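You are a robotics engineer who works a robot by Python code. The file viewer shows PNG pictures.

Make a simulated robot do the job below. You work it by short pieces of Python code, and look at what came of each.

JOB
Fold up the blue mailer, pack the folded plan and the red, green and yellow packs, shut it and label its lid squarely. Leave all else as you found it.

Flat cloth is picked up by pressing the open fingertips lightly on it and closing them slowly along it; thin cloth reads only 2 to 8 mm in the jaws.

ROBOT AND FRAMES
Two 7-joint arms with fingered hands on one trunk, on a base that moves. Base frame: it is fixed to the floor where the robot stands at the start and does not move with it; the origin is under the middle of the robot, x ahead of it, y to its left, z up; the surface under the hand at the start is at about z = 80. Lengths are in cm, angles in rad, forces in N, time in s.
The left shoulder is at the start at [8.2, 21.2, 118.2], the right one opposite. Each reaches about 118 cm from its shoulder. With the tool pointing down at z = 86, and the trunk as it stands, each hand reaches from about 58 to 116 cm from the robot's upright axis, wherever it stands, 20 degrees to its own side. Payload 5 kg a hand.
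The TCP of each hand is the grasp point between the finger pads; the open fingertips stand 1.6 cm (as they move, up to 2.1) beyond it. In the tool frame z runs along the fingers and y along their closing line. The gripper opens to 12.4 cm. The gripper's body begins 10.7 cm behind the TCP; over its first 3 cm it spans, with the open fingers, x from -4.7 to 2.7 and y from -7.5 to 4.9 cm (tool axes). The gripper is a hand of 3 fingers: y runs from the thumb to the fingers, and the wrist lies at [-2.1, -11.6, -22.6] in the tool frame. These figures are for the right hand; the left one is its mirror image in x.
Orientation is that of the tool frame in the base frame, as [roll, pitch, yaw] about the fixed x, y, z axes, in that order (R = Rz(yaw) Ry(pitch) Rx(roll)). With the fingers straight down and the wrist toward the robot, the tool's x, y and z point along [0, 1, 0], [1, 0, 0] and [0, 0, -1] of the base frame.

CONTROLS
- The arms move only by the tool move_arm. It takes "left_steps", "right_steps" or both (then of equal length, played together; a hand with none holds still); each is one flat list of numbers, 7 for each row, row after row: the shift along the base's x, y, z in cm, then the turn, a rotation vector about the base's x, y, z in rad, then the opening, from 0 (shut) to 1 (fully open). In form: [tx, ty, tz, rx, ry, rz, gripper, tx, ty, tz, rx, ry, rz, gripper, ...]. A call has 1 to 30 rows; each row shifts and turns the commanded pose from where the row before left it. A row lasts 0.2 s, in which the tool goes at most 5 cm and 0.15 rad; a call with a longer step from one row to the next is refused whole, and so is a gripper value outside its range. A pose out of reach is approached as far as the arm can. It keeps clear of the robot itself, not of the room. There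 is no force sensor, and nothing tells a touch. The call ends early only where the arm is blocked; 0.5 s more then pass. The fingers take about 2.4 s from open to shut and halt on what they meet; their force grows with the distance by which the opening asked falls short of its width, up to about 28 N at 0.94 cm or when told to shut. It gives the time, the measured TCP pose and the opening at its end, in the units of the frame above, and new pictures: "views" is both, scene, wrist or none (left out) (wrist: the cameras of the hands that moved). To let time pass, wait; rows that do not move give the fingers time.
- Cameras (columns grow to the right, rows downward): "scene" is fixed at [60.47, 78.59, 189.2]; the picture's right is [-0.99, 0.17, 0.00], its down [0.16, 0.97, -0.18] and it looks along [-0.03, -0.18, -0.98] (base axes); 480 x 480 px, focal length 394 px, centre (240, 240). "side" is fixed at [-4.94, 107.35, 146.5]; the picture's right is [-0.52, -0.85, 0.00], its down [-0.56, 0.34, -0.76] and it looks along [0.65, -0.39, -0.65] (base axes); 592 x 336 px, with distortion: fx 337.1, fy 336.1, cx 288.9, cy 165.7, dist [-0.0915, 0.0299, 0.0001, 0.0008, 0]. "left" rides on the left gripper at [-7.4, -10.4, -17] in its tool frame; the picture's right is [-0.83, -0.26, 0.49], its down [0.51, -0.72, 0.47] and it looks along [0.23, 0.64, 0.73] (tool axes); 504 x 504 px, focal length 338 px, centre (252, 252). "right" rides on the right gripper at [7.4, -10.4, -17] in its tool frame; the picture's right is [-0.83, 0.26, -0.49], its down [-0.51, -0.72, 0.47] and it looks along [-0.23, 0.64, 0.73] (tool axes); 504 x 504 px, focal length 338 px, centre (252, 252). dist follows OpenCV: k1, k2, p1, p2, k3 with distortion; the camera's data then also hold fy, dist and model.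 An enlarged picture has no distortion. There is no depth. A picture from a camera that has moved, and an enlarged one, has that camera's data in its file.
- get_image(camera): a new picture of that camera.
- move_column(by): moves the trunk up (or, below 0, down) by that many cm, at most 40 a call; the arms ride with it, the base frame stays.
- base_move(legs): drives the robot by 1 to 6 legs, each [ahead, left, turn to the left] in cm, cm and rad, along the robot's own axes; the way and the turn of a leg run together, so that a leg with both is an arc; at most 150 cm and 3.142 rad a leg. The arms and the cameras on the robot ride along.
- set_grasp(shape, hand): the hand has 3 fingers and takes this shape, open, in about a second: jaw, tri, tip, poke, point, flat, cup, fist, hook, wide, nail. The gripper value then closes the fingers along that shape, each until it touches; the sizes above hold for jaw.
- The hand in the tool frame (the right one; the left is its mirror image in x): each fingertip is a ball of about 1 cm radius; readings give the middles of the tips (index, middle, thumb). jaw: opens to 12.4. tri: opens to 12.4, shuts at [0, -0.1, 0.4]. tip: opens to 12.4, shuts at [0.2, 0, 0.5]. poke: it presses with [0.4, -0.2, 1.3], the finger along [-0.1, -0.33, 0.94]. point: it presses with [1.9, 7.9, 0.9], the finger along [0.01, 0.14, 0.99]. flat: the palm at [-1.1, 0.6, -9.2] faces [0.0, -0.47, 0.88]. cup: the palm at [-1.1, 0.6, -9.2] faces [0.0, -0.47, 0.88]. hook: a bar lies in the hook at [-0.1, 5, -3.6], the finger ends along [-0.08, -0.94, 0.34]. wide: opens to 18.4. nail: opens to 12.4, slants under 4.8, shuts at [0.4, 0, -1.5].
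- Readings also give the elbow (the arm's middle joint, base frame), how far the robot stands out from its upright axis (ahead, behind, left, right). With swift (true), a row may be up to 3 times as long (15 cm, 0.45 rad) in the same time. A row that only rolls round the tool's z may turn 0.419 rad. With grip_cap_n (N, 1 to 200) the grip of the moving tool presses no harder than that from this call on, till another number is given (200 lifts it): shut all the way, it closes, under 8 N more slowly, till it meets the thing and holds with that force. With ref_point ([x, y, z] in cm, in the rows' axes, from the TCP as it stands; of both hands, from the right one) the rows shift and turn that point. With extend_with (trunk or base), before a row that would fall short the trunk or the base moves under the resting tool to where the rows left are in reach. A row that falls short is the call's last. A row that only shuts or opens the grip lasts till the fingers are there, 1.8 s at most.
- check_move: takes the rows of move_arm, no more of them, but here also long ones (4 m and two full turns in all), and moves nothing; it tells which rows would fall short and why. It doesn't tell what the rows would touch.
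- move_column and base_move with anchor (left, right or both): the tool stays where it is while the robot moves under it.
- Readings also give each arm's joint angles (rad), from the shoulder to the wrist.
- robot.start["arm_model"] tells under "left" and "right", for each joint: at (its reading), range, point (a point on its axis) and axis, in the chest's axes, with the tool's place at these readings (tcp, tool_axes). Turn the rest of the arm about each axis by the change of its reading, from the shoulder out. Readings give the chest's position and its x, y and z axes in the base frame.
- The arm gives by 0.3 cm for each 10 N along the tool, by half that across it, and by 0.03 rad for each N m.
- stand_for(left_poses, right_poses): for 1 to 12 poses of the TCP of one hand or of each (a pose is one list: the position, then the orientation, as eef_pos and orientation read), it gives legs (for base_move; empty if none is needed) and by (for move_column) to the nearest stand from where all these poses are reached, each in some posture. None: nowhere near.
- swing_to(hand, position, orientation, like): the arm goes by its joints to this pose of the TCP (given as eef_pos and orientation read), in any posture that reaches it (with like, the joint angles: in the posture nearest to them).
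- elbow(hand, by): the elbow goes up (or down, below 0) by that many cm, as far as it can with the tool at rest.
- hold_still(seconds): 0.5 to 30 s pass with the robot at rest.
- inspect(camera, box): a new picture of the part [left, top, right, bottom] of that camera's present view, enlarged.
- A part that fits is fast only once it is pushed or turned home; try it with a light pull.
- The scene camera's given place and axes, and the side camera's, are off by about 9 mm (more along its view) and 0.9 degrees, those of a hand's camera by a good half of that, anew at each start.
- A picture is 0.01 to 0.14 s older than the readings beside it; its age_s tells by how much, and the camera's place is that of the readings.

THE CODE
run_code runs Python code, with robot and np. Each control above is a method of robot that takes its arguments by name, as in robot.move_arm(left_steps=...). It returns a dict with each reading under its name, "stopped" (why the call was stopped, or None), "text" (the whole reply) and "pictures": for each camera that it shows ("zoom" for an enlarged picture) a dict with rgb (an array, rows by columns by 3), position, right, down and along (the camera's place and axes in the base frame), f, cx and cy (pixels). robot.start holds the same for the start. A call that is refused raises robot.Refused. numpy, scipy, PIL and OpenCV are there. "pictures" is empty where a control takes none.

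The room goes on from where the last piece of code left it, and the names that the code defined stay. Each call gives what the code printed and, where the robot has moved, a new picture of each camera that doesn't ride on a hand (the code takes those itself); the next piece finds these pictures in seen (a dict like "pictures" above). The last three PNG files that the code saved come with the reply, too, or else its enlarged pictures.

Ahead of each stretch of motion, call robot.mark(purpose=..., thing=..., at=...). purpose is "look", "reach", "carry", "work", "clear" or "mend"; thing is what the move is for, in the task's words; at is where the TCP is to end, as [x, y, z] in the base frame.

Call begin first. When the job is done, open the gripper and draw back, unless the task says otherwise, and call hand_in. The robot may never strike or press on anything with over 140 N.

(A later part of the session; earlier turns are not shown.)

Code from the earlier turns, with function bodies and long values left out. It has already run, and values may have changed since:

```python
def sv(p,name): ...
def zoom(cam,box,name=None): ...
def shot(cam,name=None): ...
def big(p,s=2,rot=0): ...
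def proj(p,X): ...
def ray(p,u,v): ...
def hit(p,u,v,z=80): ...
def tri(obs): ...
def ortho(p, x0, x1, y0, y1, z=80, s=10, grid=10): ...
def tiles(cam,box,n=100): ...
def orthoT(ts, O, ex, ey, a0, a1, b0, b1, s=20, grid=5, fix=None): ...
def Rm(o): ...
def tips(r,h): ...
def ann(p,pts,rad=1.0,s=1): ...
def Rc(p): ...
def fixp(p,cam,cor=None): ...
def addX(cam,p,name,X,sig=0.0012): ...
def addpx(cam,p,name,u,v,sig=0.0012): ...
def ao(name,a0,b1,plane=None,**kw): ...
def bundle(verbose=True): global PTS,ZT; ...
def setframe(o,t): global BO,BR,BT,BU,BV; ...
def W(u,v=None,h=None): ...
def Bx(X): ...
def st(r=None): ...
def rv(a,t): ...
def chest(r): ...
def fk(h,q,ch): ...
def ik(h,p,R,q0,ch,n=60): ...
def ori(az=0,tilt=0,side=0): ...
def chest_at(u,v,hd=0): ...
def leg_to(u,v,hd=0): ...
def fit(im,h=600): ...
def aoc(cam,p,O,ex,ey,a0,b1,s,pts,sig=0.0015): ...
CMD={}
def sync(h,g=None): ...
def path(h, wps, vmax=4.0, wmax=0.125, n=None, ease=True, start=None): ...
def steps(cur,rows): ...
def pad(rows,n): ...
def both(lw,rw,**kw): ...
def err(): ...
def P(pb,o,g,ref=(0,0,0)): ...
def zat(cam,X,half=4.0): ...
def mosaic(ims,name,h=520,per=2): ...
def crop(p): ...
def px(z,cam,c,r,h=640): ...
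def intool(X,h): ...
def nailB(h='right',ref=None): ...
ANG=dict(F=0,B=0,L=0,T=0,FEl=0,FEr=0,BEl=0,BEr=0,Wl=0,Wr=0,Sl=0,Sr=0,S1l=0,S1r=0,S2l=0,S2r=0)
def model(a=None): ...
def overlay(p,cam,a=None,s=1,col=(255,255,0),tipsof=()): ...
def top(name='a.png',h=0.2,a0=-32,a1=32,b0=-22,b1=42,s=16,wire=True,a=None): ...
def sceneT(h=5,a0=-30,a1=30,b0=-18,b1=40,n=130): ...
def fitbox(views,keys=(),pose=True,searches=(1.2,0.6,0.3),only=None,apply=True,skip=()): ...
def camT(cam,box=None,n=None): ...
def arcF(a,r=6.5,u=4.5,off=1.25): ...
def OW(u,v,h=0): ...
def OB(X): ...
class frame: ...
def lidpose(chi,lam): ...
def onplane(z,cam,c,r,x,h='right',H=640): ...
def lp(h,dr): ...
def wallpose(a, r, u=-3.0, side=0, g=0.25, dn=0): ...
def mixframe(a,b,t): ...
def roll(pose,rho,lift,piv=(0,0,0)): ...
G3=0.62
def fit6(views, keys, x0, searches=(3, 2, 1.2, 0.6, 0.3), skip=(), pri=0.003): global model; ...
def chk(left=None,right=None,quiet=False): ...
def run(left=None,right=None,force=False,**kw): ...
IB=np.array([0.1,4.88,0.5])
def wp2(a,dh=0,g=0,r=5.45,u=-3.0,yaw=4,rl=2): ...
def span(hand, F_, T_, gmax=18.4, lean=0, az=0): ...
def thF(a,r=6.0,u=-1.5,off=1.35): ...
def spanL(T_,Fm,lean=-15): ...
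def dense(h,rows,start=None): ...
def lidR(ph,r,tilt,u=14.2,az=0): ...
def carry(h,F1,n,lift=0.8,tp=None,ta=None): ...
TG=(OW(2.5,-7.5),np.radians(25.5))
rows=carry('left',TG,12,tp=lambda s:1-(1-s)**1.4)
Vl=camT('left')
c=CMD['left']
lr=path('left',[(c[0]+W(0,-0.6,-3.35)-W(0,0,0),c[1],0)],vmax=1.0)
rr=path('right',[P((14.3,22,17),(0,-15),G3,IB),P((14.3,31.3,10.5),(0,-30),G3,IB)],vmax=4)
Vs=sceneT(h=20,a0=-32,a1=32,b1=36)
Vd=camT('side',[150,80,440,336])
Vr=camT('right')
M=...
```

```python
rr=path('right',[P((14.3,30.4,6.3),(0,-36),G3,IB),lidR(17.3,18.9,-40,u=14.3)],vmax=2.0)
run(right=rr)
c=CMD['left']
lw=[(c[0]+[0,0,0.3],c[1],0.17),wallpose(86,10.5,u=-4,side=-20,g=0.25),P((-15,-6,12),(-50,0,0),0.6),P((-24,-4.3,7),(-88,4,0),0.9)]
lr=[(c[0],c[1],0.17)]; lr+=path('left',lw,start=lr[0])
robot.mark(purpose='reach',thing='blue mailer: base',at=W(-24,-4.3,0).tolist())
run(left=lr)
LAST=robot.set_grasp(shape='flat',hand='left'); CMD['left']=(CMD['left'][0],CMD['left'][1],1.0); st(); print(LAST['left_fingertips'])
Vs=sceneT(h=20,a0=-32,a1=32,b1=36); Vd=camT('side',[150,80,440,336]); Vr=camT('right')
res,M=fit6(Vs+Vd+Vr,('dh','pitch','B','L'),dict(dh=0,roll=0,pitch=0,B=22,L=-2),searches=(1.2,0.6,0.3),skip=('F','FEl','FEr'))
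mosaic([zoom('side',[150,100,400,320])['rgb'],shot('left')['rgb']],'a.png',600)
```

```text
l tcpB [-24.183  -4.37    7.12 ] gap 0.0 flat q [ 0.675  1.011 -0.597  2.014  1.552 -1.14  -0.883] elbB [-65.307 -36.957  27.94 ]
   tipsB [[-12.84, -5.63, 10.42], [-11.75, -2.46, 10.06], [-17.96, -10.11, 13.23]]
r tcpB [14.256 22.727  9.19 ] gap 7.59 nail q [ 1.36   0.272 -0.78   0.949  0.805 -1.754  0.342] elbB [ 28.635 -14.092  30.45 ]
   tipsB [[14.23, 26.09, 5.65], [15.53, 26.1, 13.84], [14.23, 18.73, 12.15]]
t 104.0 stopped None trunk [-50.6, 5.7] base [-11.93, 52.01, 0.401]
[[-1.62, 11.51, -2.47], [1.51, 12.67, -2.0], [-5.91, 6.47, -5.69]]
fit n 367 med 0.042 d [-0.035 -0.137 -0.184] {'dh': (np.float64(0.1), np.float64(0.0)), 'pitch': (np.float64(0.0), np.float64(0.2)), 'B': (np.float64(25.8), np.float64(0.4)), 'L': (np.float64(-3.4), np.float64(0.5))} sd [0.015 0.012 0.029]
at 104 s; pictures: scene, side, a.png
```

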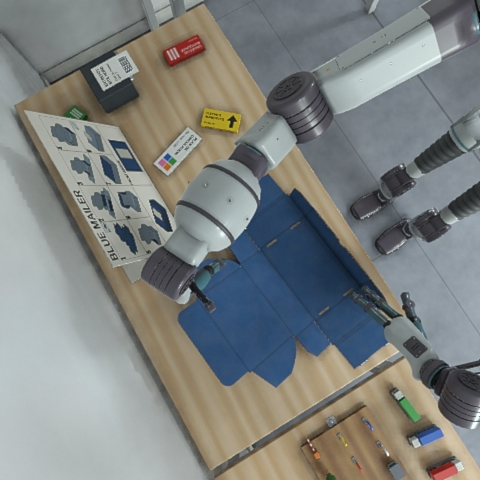

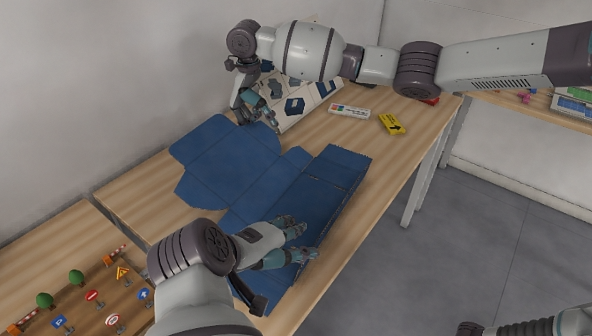

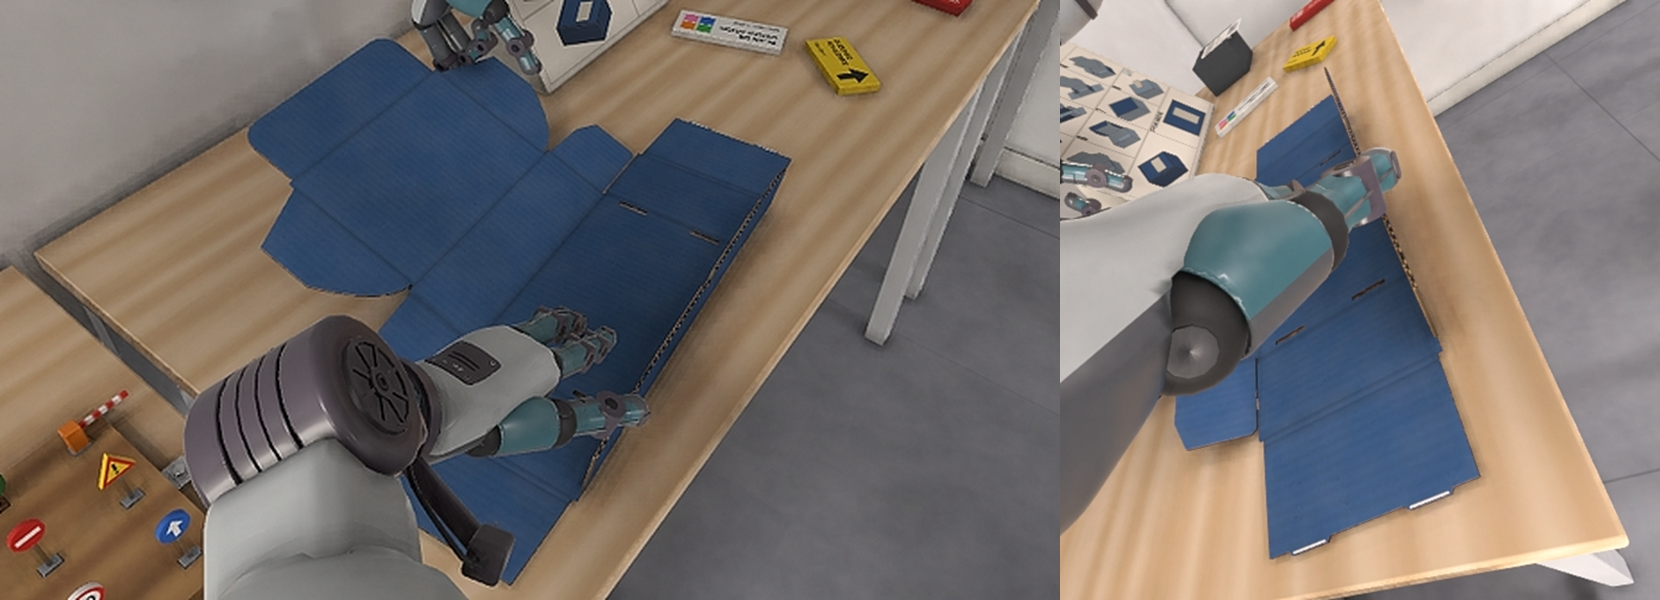

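```python
FI=np.array([-1.62,11.51,-2.47])
LF=ori(-90,8,5.5)
w=[P((-10.5,-6.0,6.0),LF,1.0,FI),P((-10,-6.1,0.45),LF,1.0,FI)]
robot.mark(purpose='reach',thing='blue mailer: base',at=w[-1][0].tolist())
run(left=path('left',w,vmax=2.5)); st(); err(); print(LAST['left_fingertips'])
mosaic([zoom('side',[150,100,400,320])['rgb'],shot('left')['rgb']],'a.png',600)
```

```text
l tcpB [-21.2   -4.23  -3.18] gap 0.0 flat q [ 0.555  0.911 -0.63   1.894  1.506 -0.972 -1.121] elbB [-62.394 -39.349  22.71 ]
   tipsB [[-10.08, -6.16, 1.25], [-8.46, -3.01, 1.25], [-15.19, -10.07, 3.04]]
r tcpB [14.262 22.91   9.18 ] gap 7.6 nail q [ 1.36   0.272 -0.78   0.949  0.805 -1.752  0.344] elbB [ 28.714 -13.863  30.45 ]
   tipsB [[14.23, 26.28, 5.65], [15.51, 26.27, 13.84], [14.25, 18.91, 12.12]]
t 105.7 stopped None trunk [-50.6, 5.7] base [-11.93, 52.01, 0.399]
l meas-cmd B [-0.123  0.021  0.253] rot [ 0.062 -0.645 -0.179]
r meas-cmd B [-0.1    0.218 -0.06 ] rot [ 0.088 -0.057 -0.095]
[[-1.62, 11.67, -2.88], [1.49, 13.26, -2.33], [-5.29, 6.9, -5.78]]
at 106 s; pictures: scene, side, a.png
```

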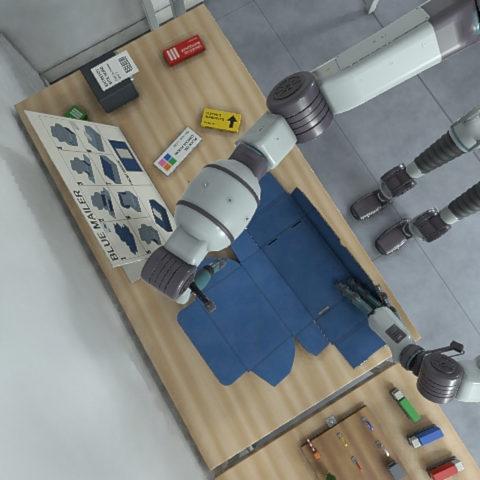

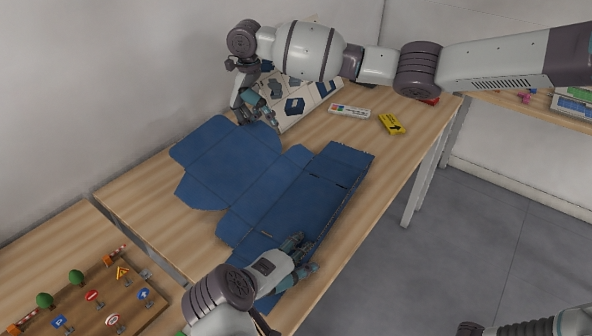

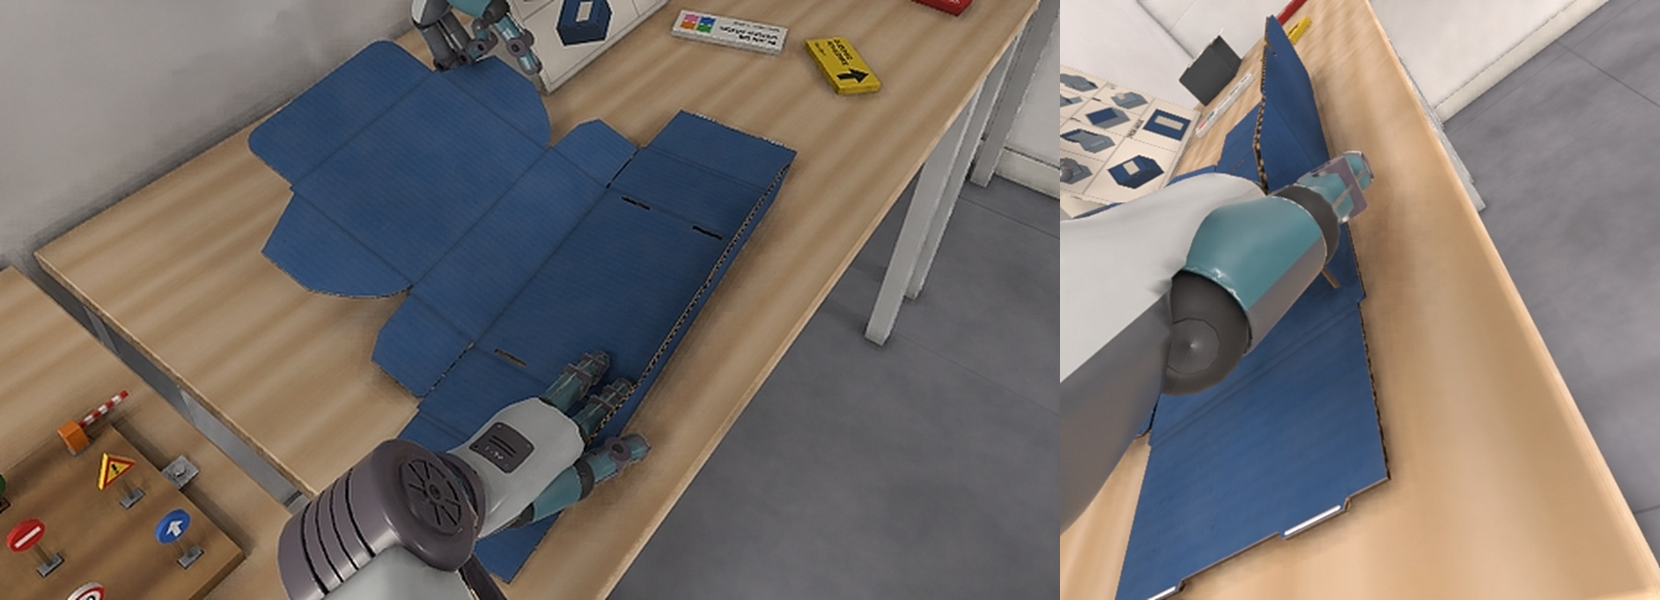

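```python
Vs=sceneT(h=20,a0=-32,a1=32,b1=36); Vd=camT('side',[150,80,440,336]); Vr=camT('right')
res,M=fit6(Vs+Vd+Vr,('dh','pitch','roll','B','L','Sl'),dict(dh=0.5,roll=2,pitch=0,B=24,L=-2),searches=(2,1.2,0.6,0.3),skip=('F','FEl','FEr'))
print(M['base'])
mosaic([top(None,h=5,a0=-32,a1=0,b0=-18,b1=6,s=26,wire=False),crop(zat('side',W(-17,-8,5),9))['rgb']],'a.png',640)
```

```text
fit n 374 med 0.048 d [ 0.155 -0.083 -0.488] {'dh': (np.float64(0.3), np.float64(0.1)), 'pitch': (np.float64(0.0), np.float64(0.2)), 'roll': (np.float64(1.8), np.float64(0.1)), 'B': (np.float64(25.1), np.float64(0.5)), 'L': (np.float64(-5.0), np.float64(0.6)), 'Sl': (np.float64(3.6), np.float64(0.4))} sd [0.018 0.015 0.035]
[[-12.267  -7.88   -0.007]
 [ 12.261  -7.88    0.767]
 [ 12.261   7.88    0.763]
 [-12.267   7.88   -0.011]]
at 106 s; pictures: a.png
```

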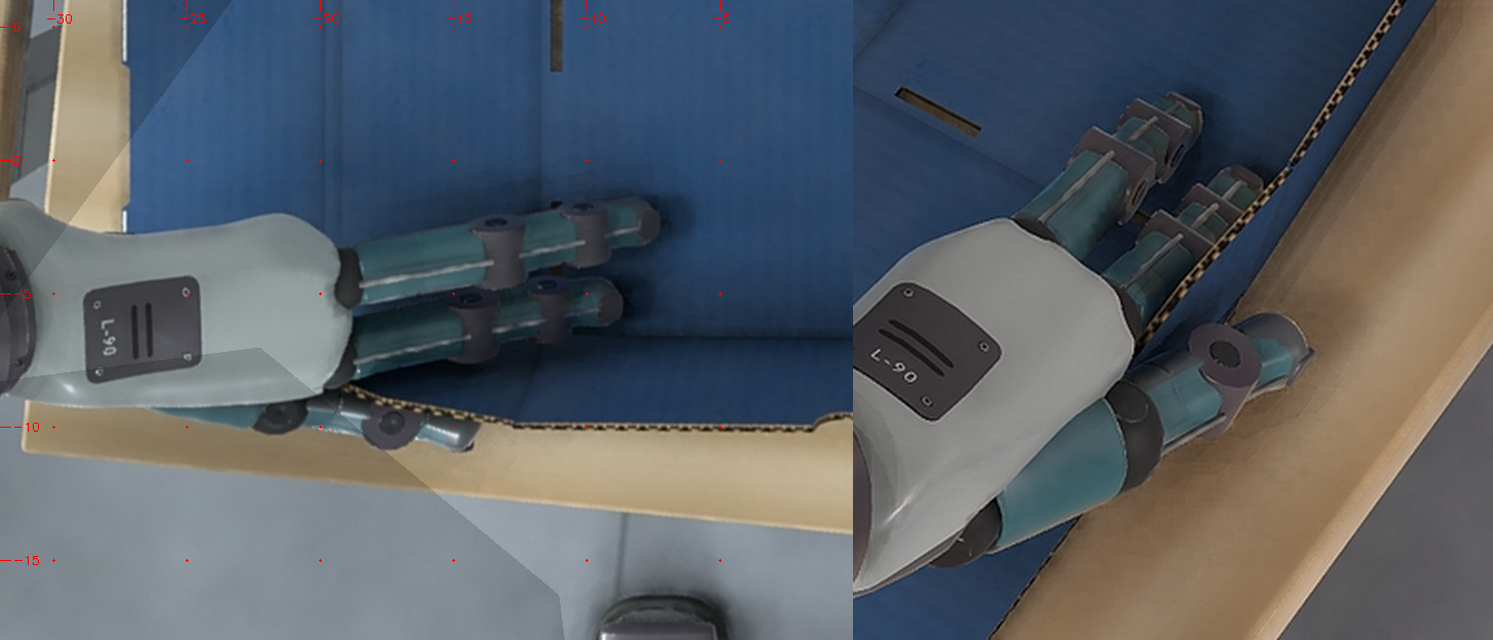

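```python
def tl(ph): return min(28,-40+max(0,ph-25)*0.72)
w=[lidR(ph,18.9-0.002*(ph-17),tl(ph),u=14.2) for ph in (26,36,46,56,66,76,86,96,104)]
robot.mark(purpose='work',thing='lid and back wall of the mailer',at=lidR(143,18.6,28)[0].tolist())
run(right=path('right',w,vmax=2.6)); st(); err()
ANG.update(B=100,L=8,Wr=8,Sl=0)
Vs=sceneT(h=30,a0=-32,a1=32,b1=20); Vd=camT('side',[150,40,420,330]); Vr=camT('right')
fitbox(Vs+Vd,keys=('B','L'),skip=('F','FEl','FEr','Wr'),searches=(2,1.2,0.6,0.3)); print(OB(BO),np.degrees(BT))
mosaic([overlay(zoom('side',[150,70,420,320]),'side',s=2),overlay(shot('right'),'right',s=2)],'a.png',600)
```

```text
l tcpB [-21.324  -4.36   -3.18 ] gap 0.0 flat q [ 0.553  0.909 -0.63   1.892  1.508 -0.97  -1.126] elbB [-62.619 -40.076  22.53 ]
   tipsB [[-10.2, -6.24, 1.28], [-8.88, -2.97, 1.25], [-15.34, -10.18, 2.96]]
r tcpB [14.254 -1.614 17.64 ] gap 7.73 nail q [ 0.642  0.846 -0.641  2.429  0.159 -1.386  0.946] elbB [ 50.736 -43.302  21.3  ]
   tipsB [[14.2, 3.17, 18.6], [15.51, -3.74, 22.98], [14.26, -6.25, 15.84]]
t 108.7 stopped None trunk [-50.6, 5.7] base [-11.93, 52.01, 0.401]
l meas-cmd B [-0.127 -0.011  0.253] rot [ 0.299 -0.811 -0.312]
r meas-cmd B [-0.046 -0.149  0.309] rot [ 0.801 -0.113  0.291]
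fit n 424 med 0.036 d [ 0.802 -1.089 -6.278] {'B': (np.float64(83.0), np.float64(0.1)), 'L': (np.float64(24.1), np.float64(0.1))} sd [0.021 0.01  0.028]
[  3.383 -10.926   0.   ] 20.14316326581662
at 109 s; pictures: scene, side, a.png
```

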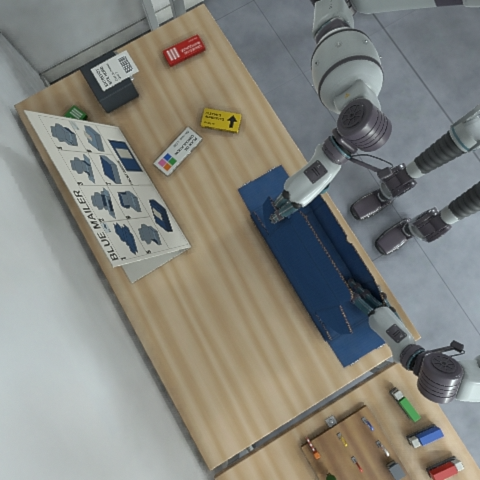

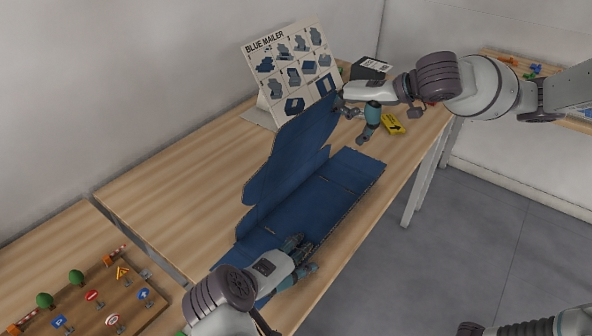

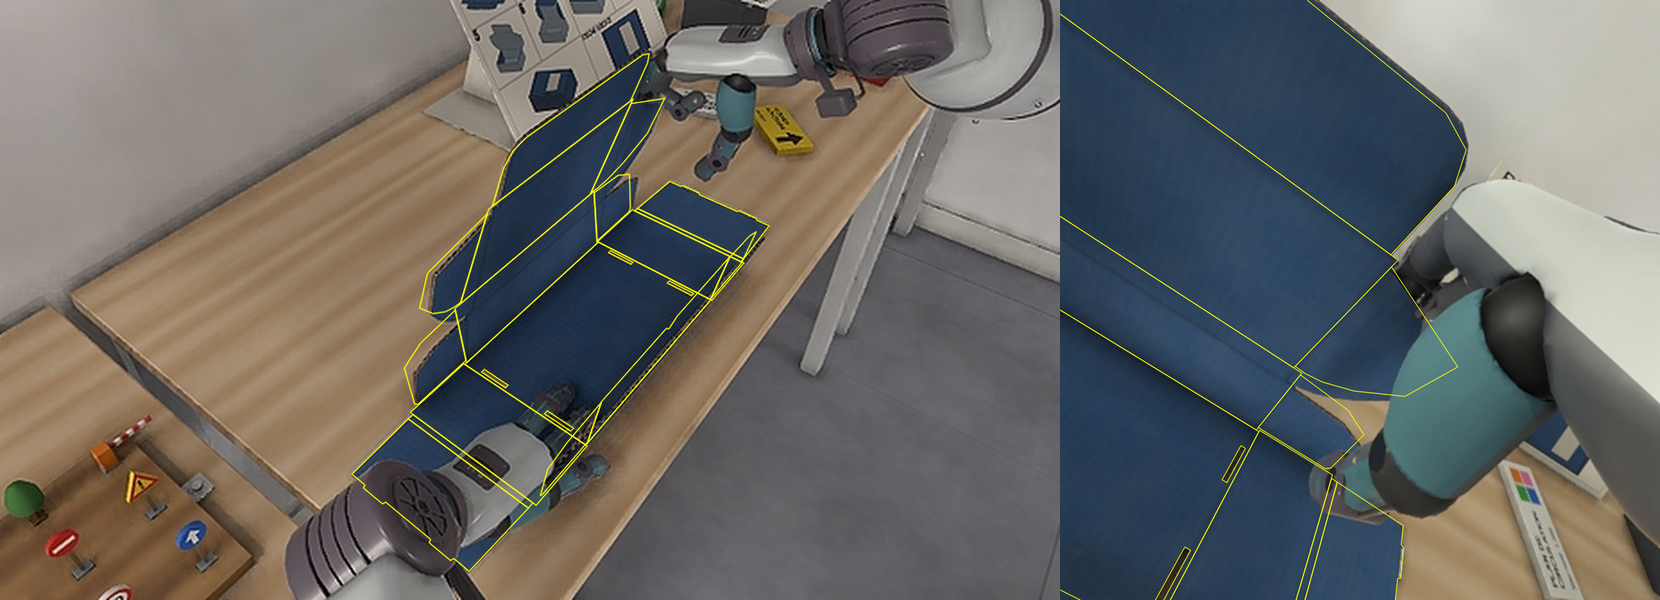

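```python
import inspect as _i
ANG.update(B=96,L=10,Wr=18)
V=sceneT(25,-32,32,-18,40)+camT('side',[120,60,400,320],140)
x=fitbox(V,['B','L','Wr','Wl'],True,(1.0,0.7,0.4,0.3),skip=('F','FEl','FEr'),apply=False)
print(Bx(tips(LAST,'right')), Bx(tips(LAST,'left')))
ps_=zoom('scene',[200,130,440,370]); pd_=zoom('side',[120,40,400,320])
a=dict(zip(['B','L','Wr','Wl'],x[3:]))
mosaic([overlay(ps_,'scene',a),overlay(pd_,'side',a)],'a.png',900,2)
```

```text
fit n 307 med 0.048 d [-0.062 -0.    -0.004] {'B': (np.float64(95.8), np.float64(0.3)), 'L': (np.float64(7.4), np.float64(0.4)), 'Wr': (np.float64(19.2), np.float64(2.2)), 'Wl': (np.float64(1.1), np.float64(0.4))} sd [0.016 0.011 0.036]
[[12.85   5.698 18.598]
 [14.914 -1.026 22.977]
 [13.942 -3.655 15.838]] [[-10.374  -6.321   1.278]
 [ -9.417  -2.933   1.249]
 [-15.053 -10.799   2.964]]
at 109 s; pictures: none, as the robot has not moved
```

View /tmp/a.png

```text
The path /tmp/a.png does not exist. Please provide a valid path.
```

```python
import os; print(os.getcwd())
ANG.update(a)
mosaic([overlay(ps_,'scene',a),overlay(pd_,'side',a)],'a.png',800,2)
```

```text
/workdir/runs/start0
at 109 s; pictures: none, as the robot has not moved
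```

View /workdir/runs/start0/a.png

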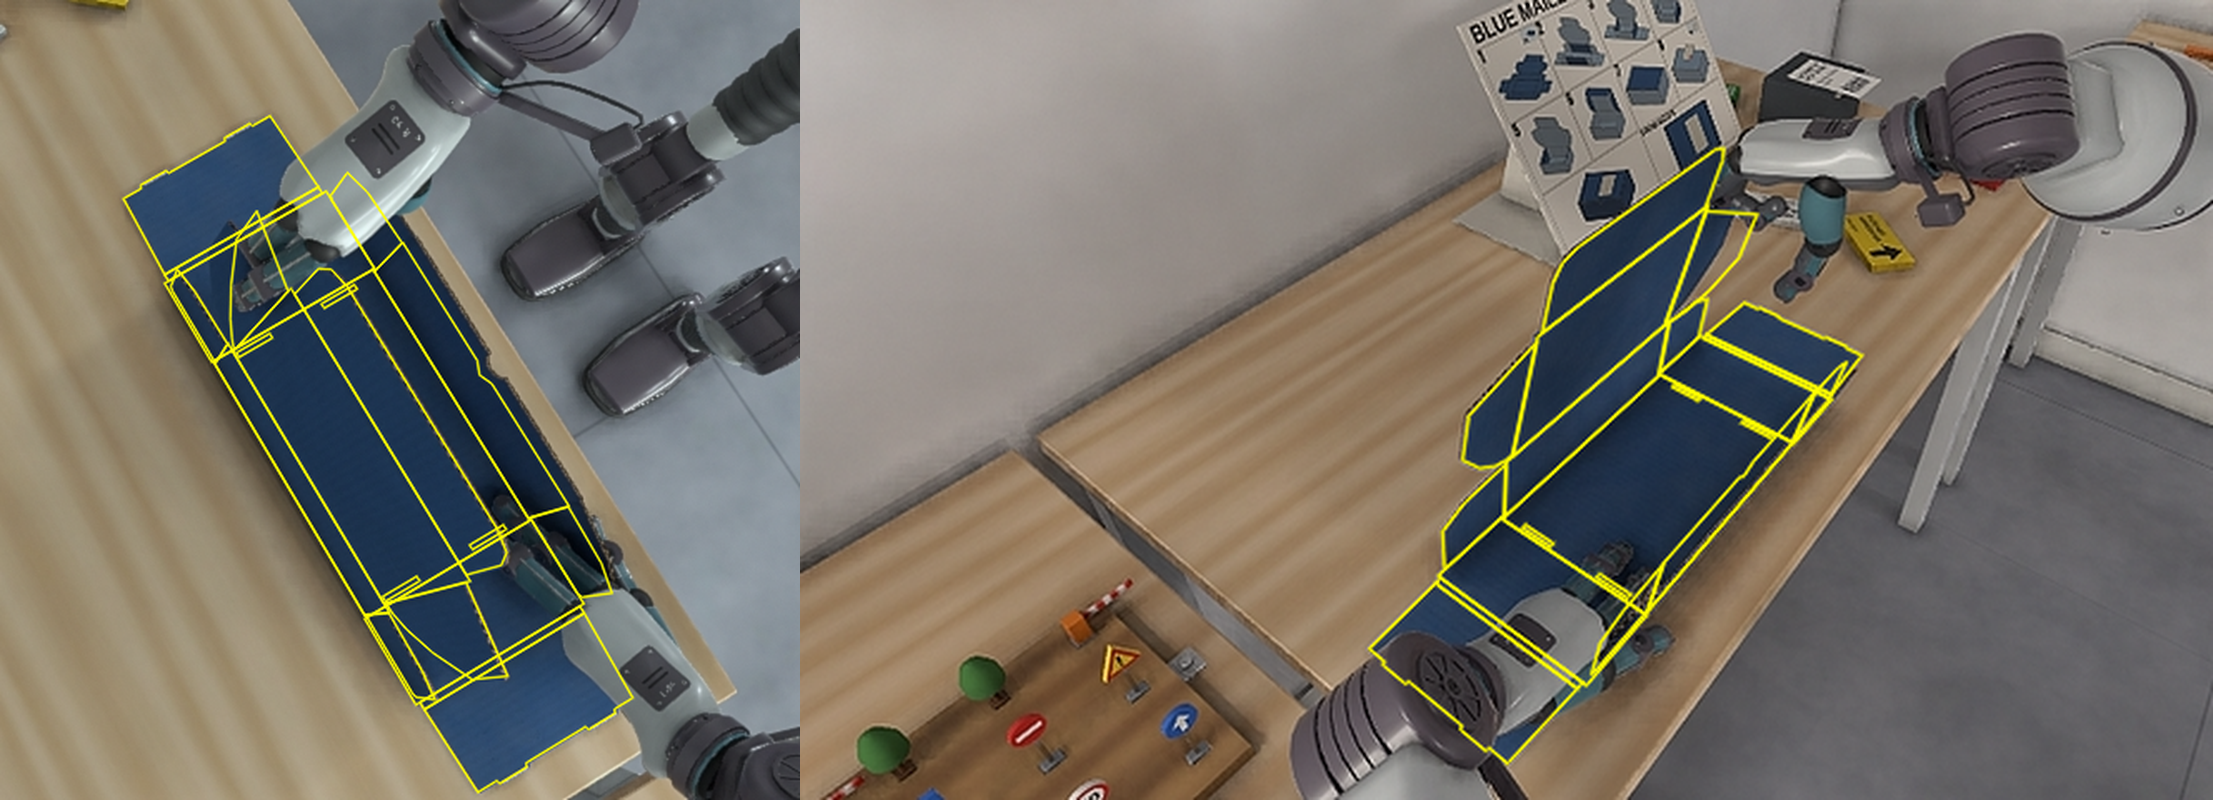

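```python
def lidR2(ph,r,tilt,side,u):
    a=np.radians(ph); return P((u,7.88+r*np.cos(a),0.1+r*np.sin(a)),(0,tilt,side),G3,IB)
c=CMD['right']; print(Bx(c[0]+c[1]@IB), (np.array(LAST['left_eef_pos'])-CMD['left'][0])@BR)
wp=[lidR2(108,18.6,23,5,13.0),lidR2(117,18.6,27,9,13.2),lidR2(125,18.6,28,10,13.3)]
R_=path('right',wp,vmax=1.6,wmax=0.06)
l=CMD['left']; L_=[(l[0]-[0,0,0.12],l[1],l[2])]*len(R_)
robot.mark(purpose='work',thing='back wall and lid of the blue mailer',at=list(map(float,wp[-1][0])))
print(len(R_)); run(left=L_,right=R_)
ANG.update(B=122,L=8)
V=sceneT(25,-32,32,-22,20)+camT('side',[120,60,400,320],140)
x=fitbox(V,['B','L','Wr','Wl'],True,(1.5,1.0,0.7,0.4,0.3),skip=('F','FEl','FEr'),apply=False)
a=dict(zip(['B','L','Wr','Wl'],x[3:]))
ps_=zoom('scene',[200,130,440,370]); pd_=zoom('side',[140,60,400,320])
mosaic([overlay(ps_,'scene',a),overlay(pd_,'side',a)],'a.png',800,2)
```

```text
[12.832  5.877 18.27 ] [-0.125 -0.025  0.253]
8
CHECK: right hand would fall short: row 5, 6, 7 (row 5: joint 4 at its end (1 is at the shoulder); short by 0.8 cm and 0.017 rad; the last pose is in reach with the trunk moved by 5.0 cm; with extend_with the robot looks for a place from which the rows are in reach)
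Traceback (most recent call last):
  File "code77", line 8, in <module>
    print(len(R_)); run(left=L_,right=R_)
                    ~~~^^^^^^^^^^^^^^^^^^
  File "code54", line 13, in run
    if not chk(left,right,True) and not force: raise RuntimeError('not in reach; nothing moved')
                                               ^^^^^^^^^^^^^^^^^^^^^^^^^^^^^^^^^^^^^^^^^^^^^^^^^
RuntimeError: not in reach; nothing moved
at 109 s; pictures: scene, side
```

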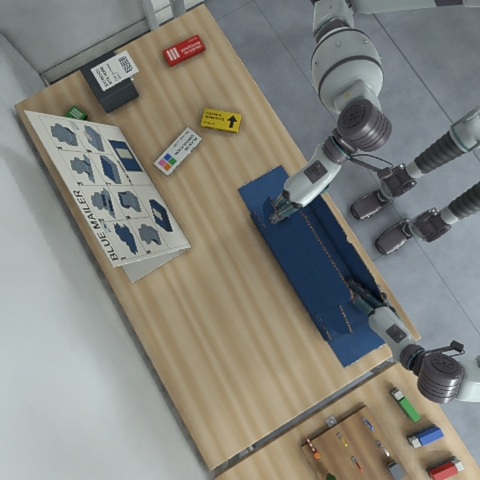

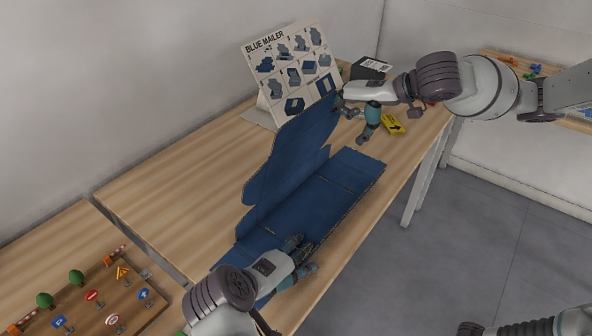

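```python
def lidR2(ph,r,tilt,side,u,az=0):
    a=np.radians(ph); return P((u,7.88+r*np.cos(a),0.1+r*np.sin(a)),(az,tilt,side),G3,IB)
print(LAST['text'])
for sd_,az_,t1 in[(20,0,28),(25,0,28),(20,10,28),(15,15,28),(15,10,35),(20,0,40)]:
    wp=[lidR2(108,18.6,23,sd_*.45,13.0,az_*.45),lidR2(117,18.6,27,sd_*.8,13.2,az_*.8),lidR2(125,18.6,t1,sd_,13.3,az_),lidR2(134,18.6,t1,sd_,13.3,az_),lidR2(143,18.6,t1,sd_,13.3,az_)]
    R_=path('right',wp,vmax=1.6,wmax=0.06); print(sd_,az_,t1,len(R_),chk(None,R_,True))
```

```text
time_s: 108.7
left_eef_pos: [28.78, 90.22, 76.72]
left_orientation: [2.987, -0.1, 0.479]
left_finger_gap: 0.0
left_shape: flat
left_fingertips: [[-1.62, 11.67, -2.88], [1.6, 12.98, -2.32], [-5.28, 6.84, -5.72]]
left_joint angles: [0.553, 0.909, -0.63, 1.892, 1.508, -0.97, -1.126]
left_elbow: [-21.58, 111.31, 102.43]
right_eef_pos: [47.07, 59.58, 97.54]
right_orientation: [2.833, 0.002, 2.037]
right_finger_gap: 7.73
right_shape: nail
right_fingertips: [[0.03, 4.85, 0.54], [-1.26, -0.41, -5.73], [0.02, -4.96, 0.31]]
right_joint angles: [0.642, 0.846, -0.641, 2.429, 0.159, -1.386, 0.946]
right_elbow: [25.97, 8.36, 101.2]
right joints allow a turn about the tool's z of: [1.745, -4.887]
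trunk travel left (down, up): [-50.6, 5.7]
robot x, y, heading: [-11.93, 52.01, 0.401]
stands out: [63.5, 26.0, 67.4, 64.8]
chest position: [-9.68, 53.43, 132.77]
chest axes: [[0.873, 0.3716, -0.316], [-0.3917, 0.9201, -0.0001], [0.2907, 0.1238, 0.9488]]
20 0 28 12 True
25 0 28 13 True
20 10 28 13 True
15 15 28 12 True
15 10 35 13 True
20 0 40 15 True
at 109 s; pictures: scene, side
```

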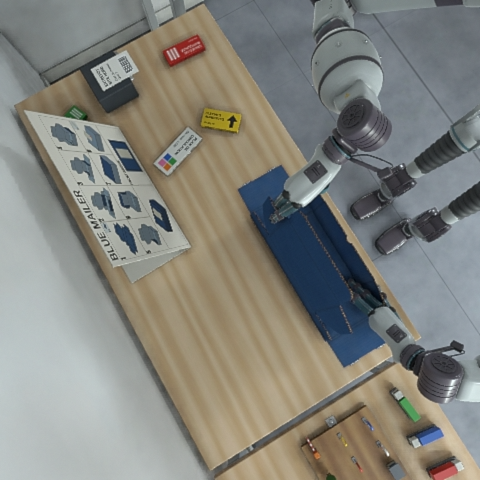

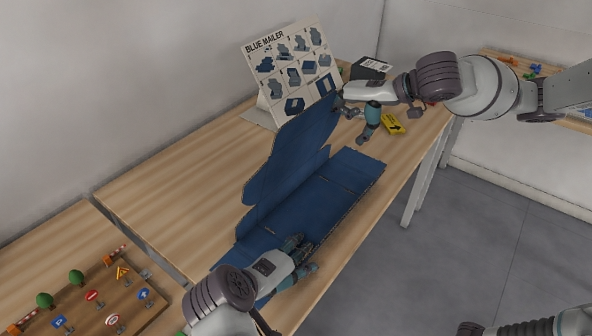

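```python
wp=[lidR2(108,18.6,23,9,13.0),lidR2(117,18.6,27,16,13.2),lidR2(125,18.6,28,20,13.3)]
R_=path('right',wp,vmax=1.6,wmax=0.06)
l=CMD['left']; L_=[(l[0]-[0,0,0.12],l[1],l[2])]*len(R_)
robot.mark(purpose='work',thing='back wall and lid of the blue mailer',at=list(map(float,wp[-1][0])))
print(len(R_)); run(left=L_,right=R_)
ANG.update(B=122,L=8)
V=sceneT(25,-32,32,-22,20)+camT('side',[120,60,400,320],140)
x=fitbox(V,['B','L','Wr','Wl'],True,(1.5,1.0,0.7,0.4,0.3),skip=('F','FEl','FEr'),apply=False)
a=dict(zip(['B','L','Wr','Wl'],x[3:]))
ps_=zoom('scene',[200,130,440,370]); pd_=zoom('side',[140,60,400,320])
mosaic([overlay(ps_,'scene',a),overlay(pd_,'side',a)],'a.png',800,2)
```

```text
9
fit n 519 med 0.044 d [ 0.049 -0.087 -0.719] {'B': (np.float64(120.6), np.float64(0.1)), 'L': (np.float64(4.5), np.float64(0.2)), 'Wr': (np.float64(10.1), np.float64(0.9)), 'Wl': (np.float64(-7.5), np.float64(0.8))} sd [0.022 0.009 0.037]
at 111 s; pictures: scene, side
```

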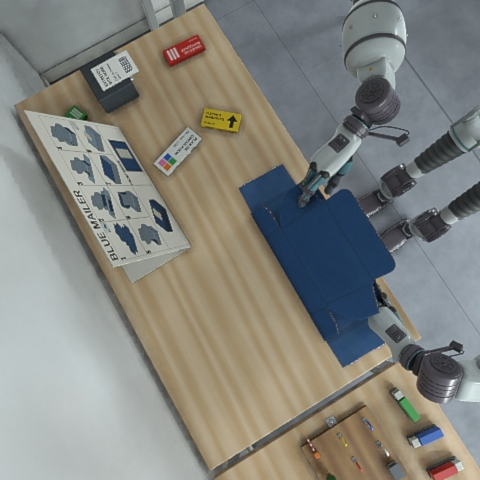

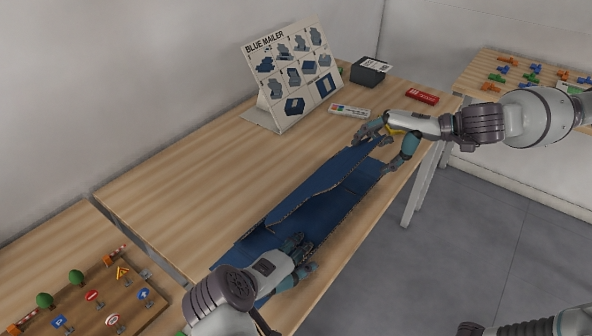

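```python
ps_=zoom('scene',[290,250,430,390]); pd_=zoom('side',[200,170,340,310]); pl_=shot('left')
mosaic([overlay(ps_,'scene',a),overlay(pd_,'side',a),big(pl_,1)],'a.png',600,3)
```

```text
Traceback (most recent call last):
  File "code80", line 2, in <module>
    mosaic([overlay(ps_,'scene',a),overlay(pd_,'side',a),big(pl_,1)],'a.png',600,3)
    ~~~~~~^^^^^^^^^^^^^^^^^^^^^^^^^^^^^^^^^^^^^^^^^^^^^^^^^^^^^^^^^^^^^^^^^^^^^^^^^
  File "code17", line 8, in mosaic
    ims=[fit(i,h) for i in ims]; rows=[np.hstack(ims[i:i+per]) for i in range(0,len(ims),per)]
         ~~~^^^^^
  File "code14", line 5, in fit
    im=Image.fromarray(im); return np.array(im.resize((int(im.width*h/im.height),h),Image.LANCZOS))
TypeError: a bytes-like object is required, not 'Image'
at 111 s; pictures: 1026_zoom.png, 1027_zoom.png
```

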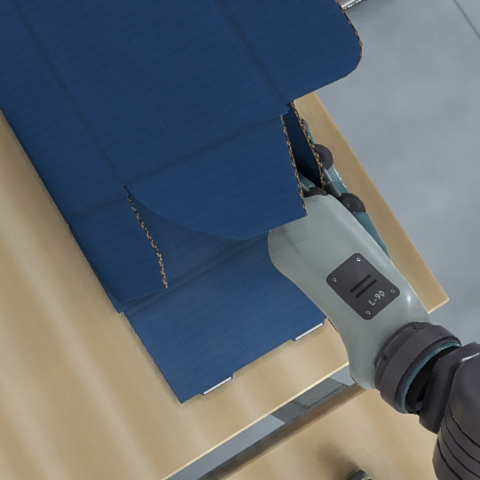

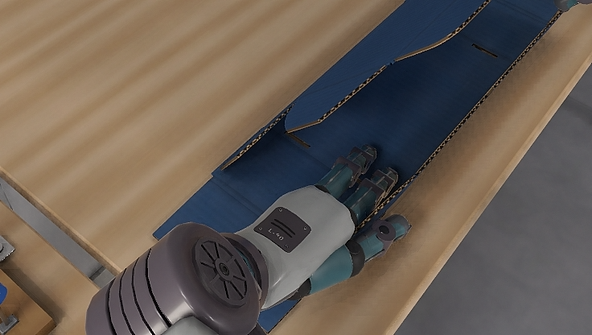

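```python
wp=[lidR2(131,18.6,28,20,13.3),lidR2(137,18.6,28,20,13.3),lidR2(142,18.6,28,20,13.3)]
R_=path('right',wp,vmax=1.5,wmax=0.06)
robot.mark(purpose='work',thing='back wall and lid of the blue mailer',at=list(map(float,wp[-1][0])))
print(len(R_)); run(right=R_)
ANG.update(B=137,L=6,Wr=10,Wl=-5)
V=sceneT(20,-32,32,-22,15)+camT('side',[120,60,400,320],140)
x=fitbox(V,['B','L','Wr','Wl'],True,(1.5,1.0,0.7,0.4,0.3),skip=('F','FEl','FEr'),apply=False)
a=dict(zip(['B','L','Wr','Wl'],x[3:]))
ps_=zoom('scene',[200,130,440,370]); pd_=zoom('side',[140,60,400,320])
mosaic([overlay(ps_,'scene',a),overlay(pd_,'side',a)],'a.png',640,2)
```

```text
5
fit n 497 med 0.035 d [ 0.162 -0.185 -1.323] {'B': (np.float64(120.9), np.float64(0.1)), 'L': (np.float64(34.6), np.float64(0.2)), 'Wr': (np.float64(10.1), np.float64(1.5)), 'Wl': (np.float64(63.3), np.float64(1.9))} sd [0.021 0.008 0.035]
at 113 s; pictures: scene, side, a.png
```

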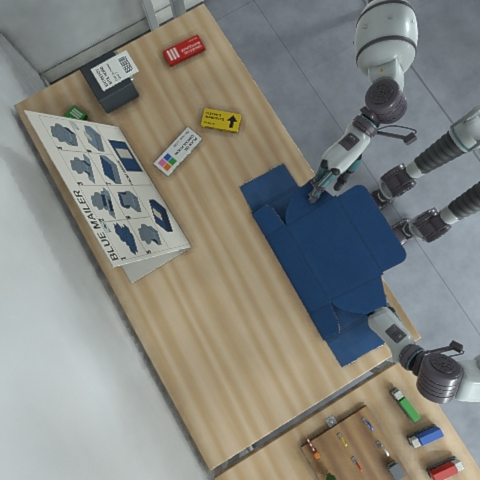

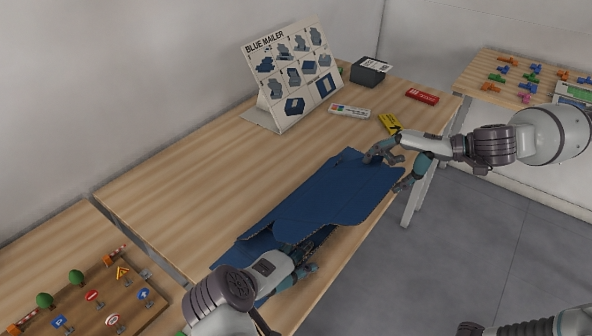

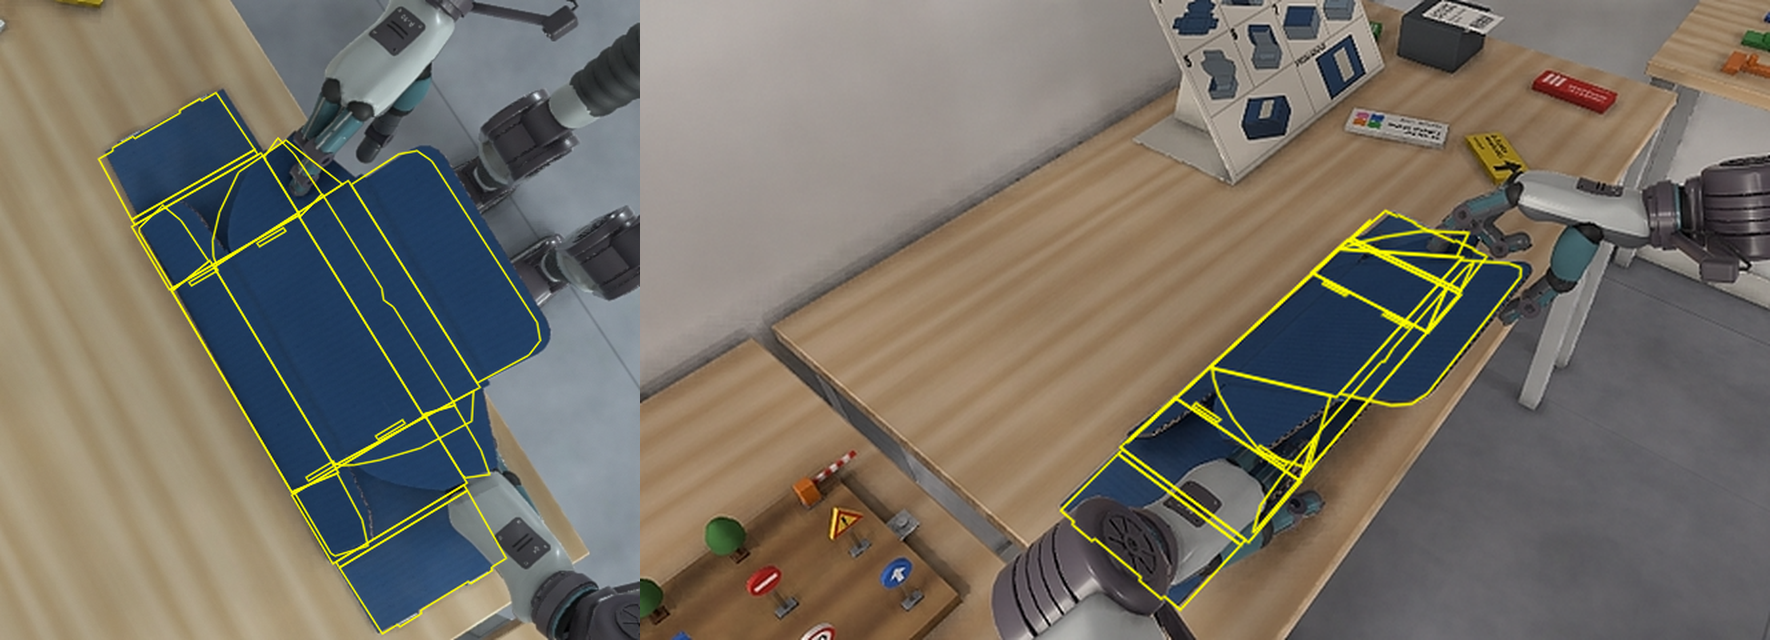

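```python
ANG.update(B=130,L=18,Wr=10,Wl=0)
x=fitbox(V,['B','L'],True,(0.8,0.6,0.4,0.3),skip=('F','FEl','FEr'),apply=True)
mosaic([overlay(ps_,'scene'),overlay(pd_,'side')],'a.png',640,2)
print(OB(BO),np.degrees(BT))
```

```text
fit n 496 med 0.035 d [ 0.162 -0.185 -1.323] {'B': (np.float64(120.9), np.float64(0.1)), 'L': (np.float64(34.6), np.float64(0.2))} sd [0.02  0.008 0.035]
[  3.533 -11.121   0.   ] 18.820328948320224
at 113 s; pictures: a.png
```

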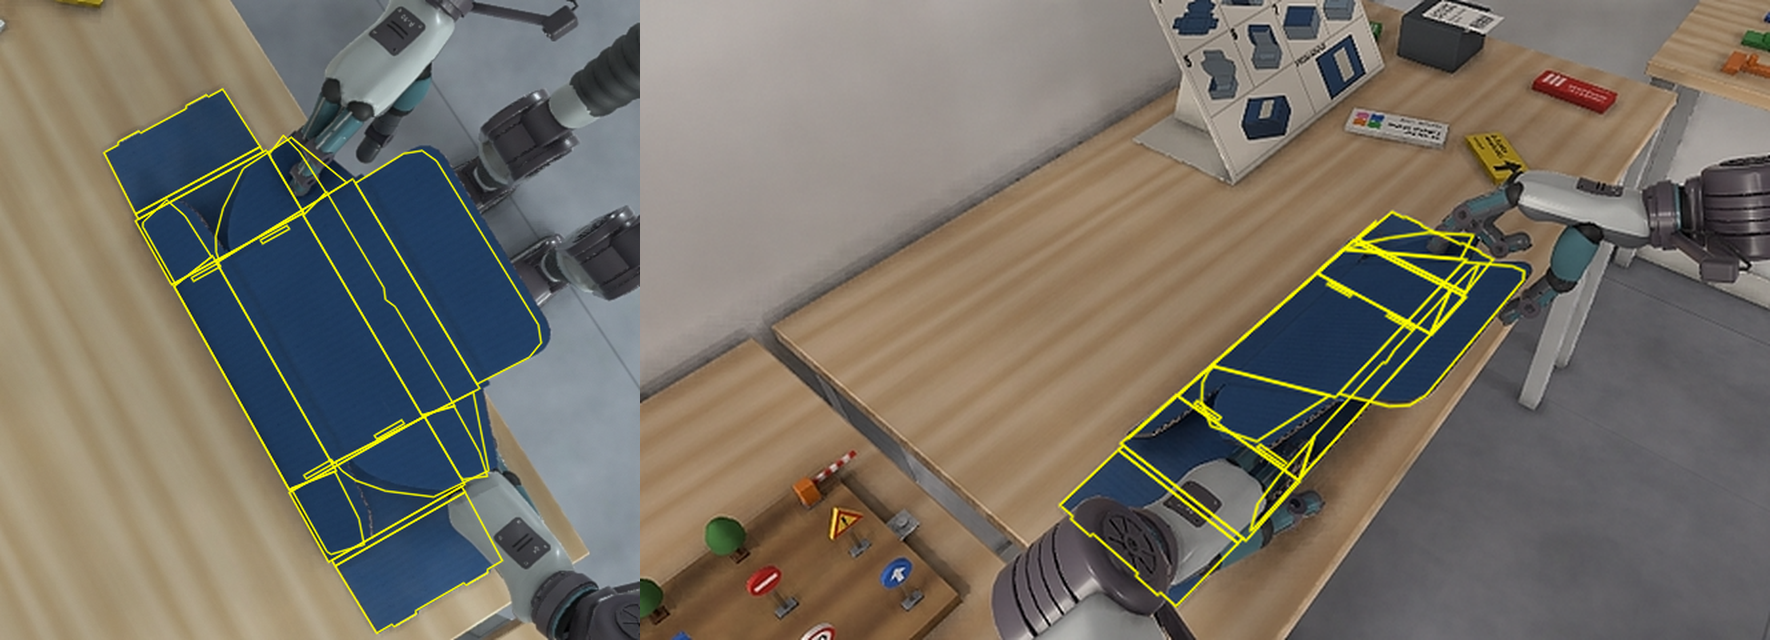

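```python
ps_=zoom('scene',[290,250,420,380]); pd_=zoom('side',[200,190,320,290])
a=dict(B=132,L=14,Wl=0,Wr=10)
mosaic([overlay(ps_,'scene',a,s=2),overlay(pd_,'side',a,s=2)],'a.png',680,2)
```

```text
at 113 s; pictures: a.png
```

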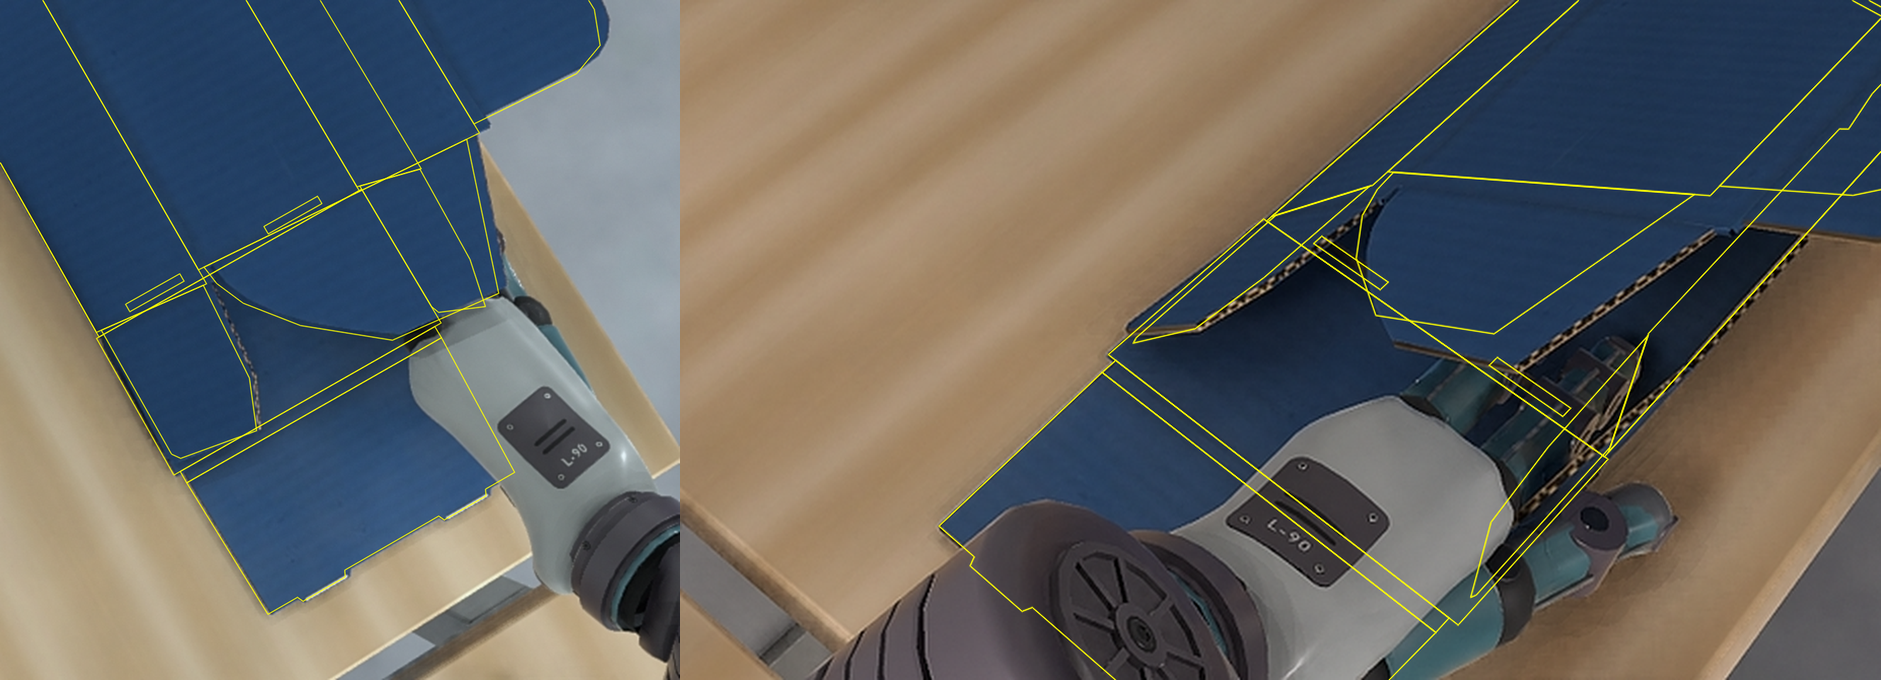

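```python
robot.mark(purpose='work',thing='back wall crease of the blue mailer',at=list(map(float,CMD['right'][0])))
LAST=robot.hold_still(seconds=12)
c=CMD['right']; print(Bx(c[0]+c[1]@IB))
wp=[lidR2(134,18.6,28,20,13.5),lidR2(125,18.6,28,20,13.5),lidR2(115,18.6,25,17,13.5),lidR2(104,18.6,17,14,13.5),lidR2(92,18.6,8,12,13.5),lidR2(82,18.6,2,12,13.5)]
R_=path('right',wp,vmax=1.8,wmax=0.07); print(len(R_))
robot.mark(purpose='work',thing='ease the back wall upright',at=list(map(float,wp[-1][0])))
run(right=R_)
ANG.update(B=85,L=5,Wr=8,Wl=0)
V=sceneT(25,-32,32,-18,40)+camT('side',[120,40,400,320],140)
x=fitbox(V,['B','L','Wr'],True,(1.5,1.0,0.7,0.4,0.3),skip=('F','FEl','FEr'),apply=False)
a=dict(zip(['B','L','Wr'],x[3:]))
ps_=zoom('scene',[200,130,440,370]); pd_=zoom('side',[140,40,400,320])
mosaic([overlay(ps_,'scene',a),overlay(pd_,'side',a)],'a.png',640,2)
```

```text
[13.287 -6.287 11.551]
12
CHECK: right hand would fall short: row 2 (row 2: joint 4 at its end (1 is at the shoulder); short by 0.5 cm and 0.0 rad; another posture of the arm reaches the last pose; with extend_with the robot looks for a place from which the rows are in reach)
Traceback (most recent call last):
  File "code84", line 7, in <module>
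    run(right=R_)
    ~~~^^^^^^^^^^
  File "code54", line 13, in run
    if not chk(left,right,True) and not force: raise RuntimeError('not in reach; nothing moved')
                                               ^^^^^^^^^^^^^^^^^^^^^^^^^^^^^^^^^^^^^^^^^^^^^^^^^
RuntimeError: not in reach; nothing moved
at 125 s; pictures: scene, side
```

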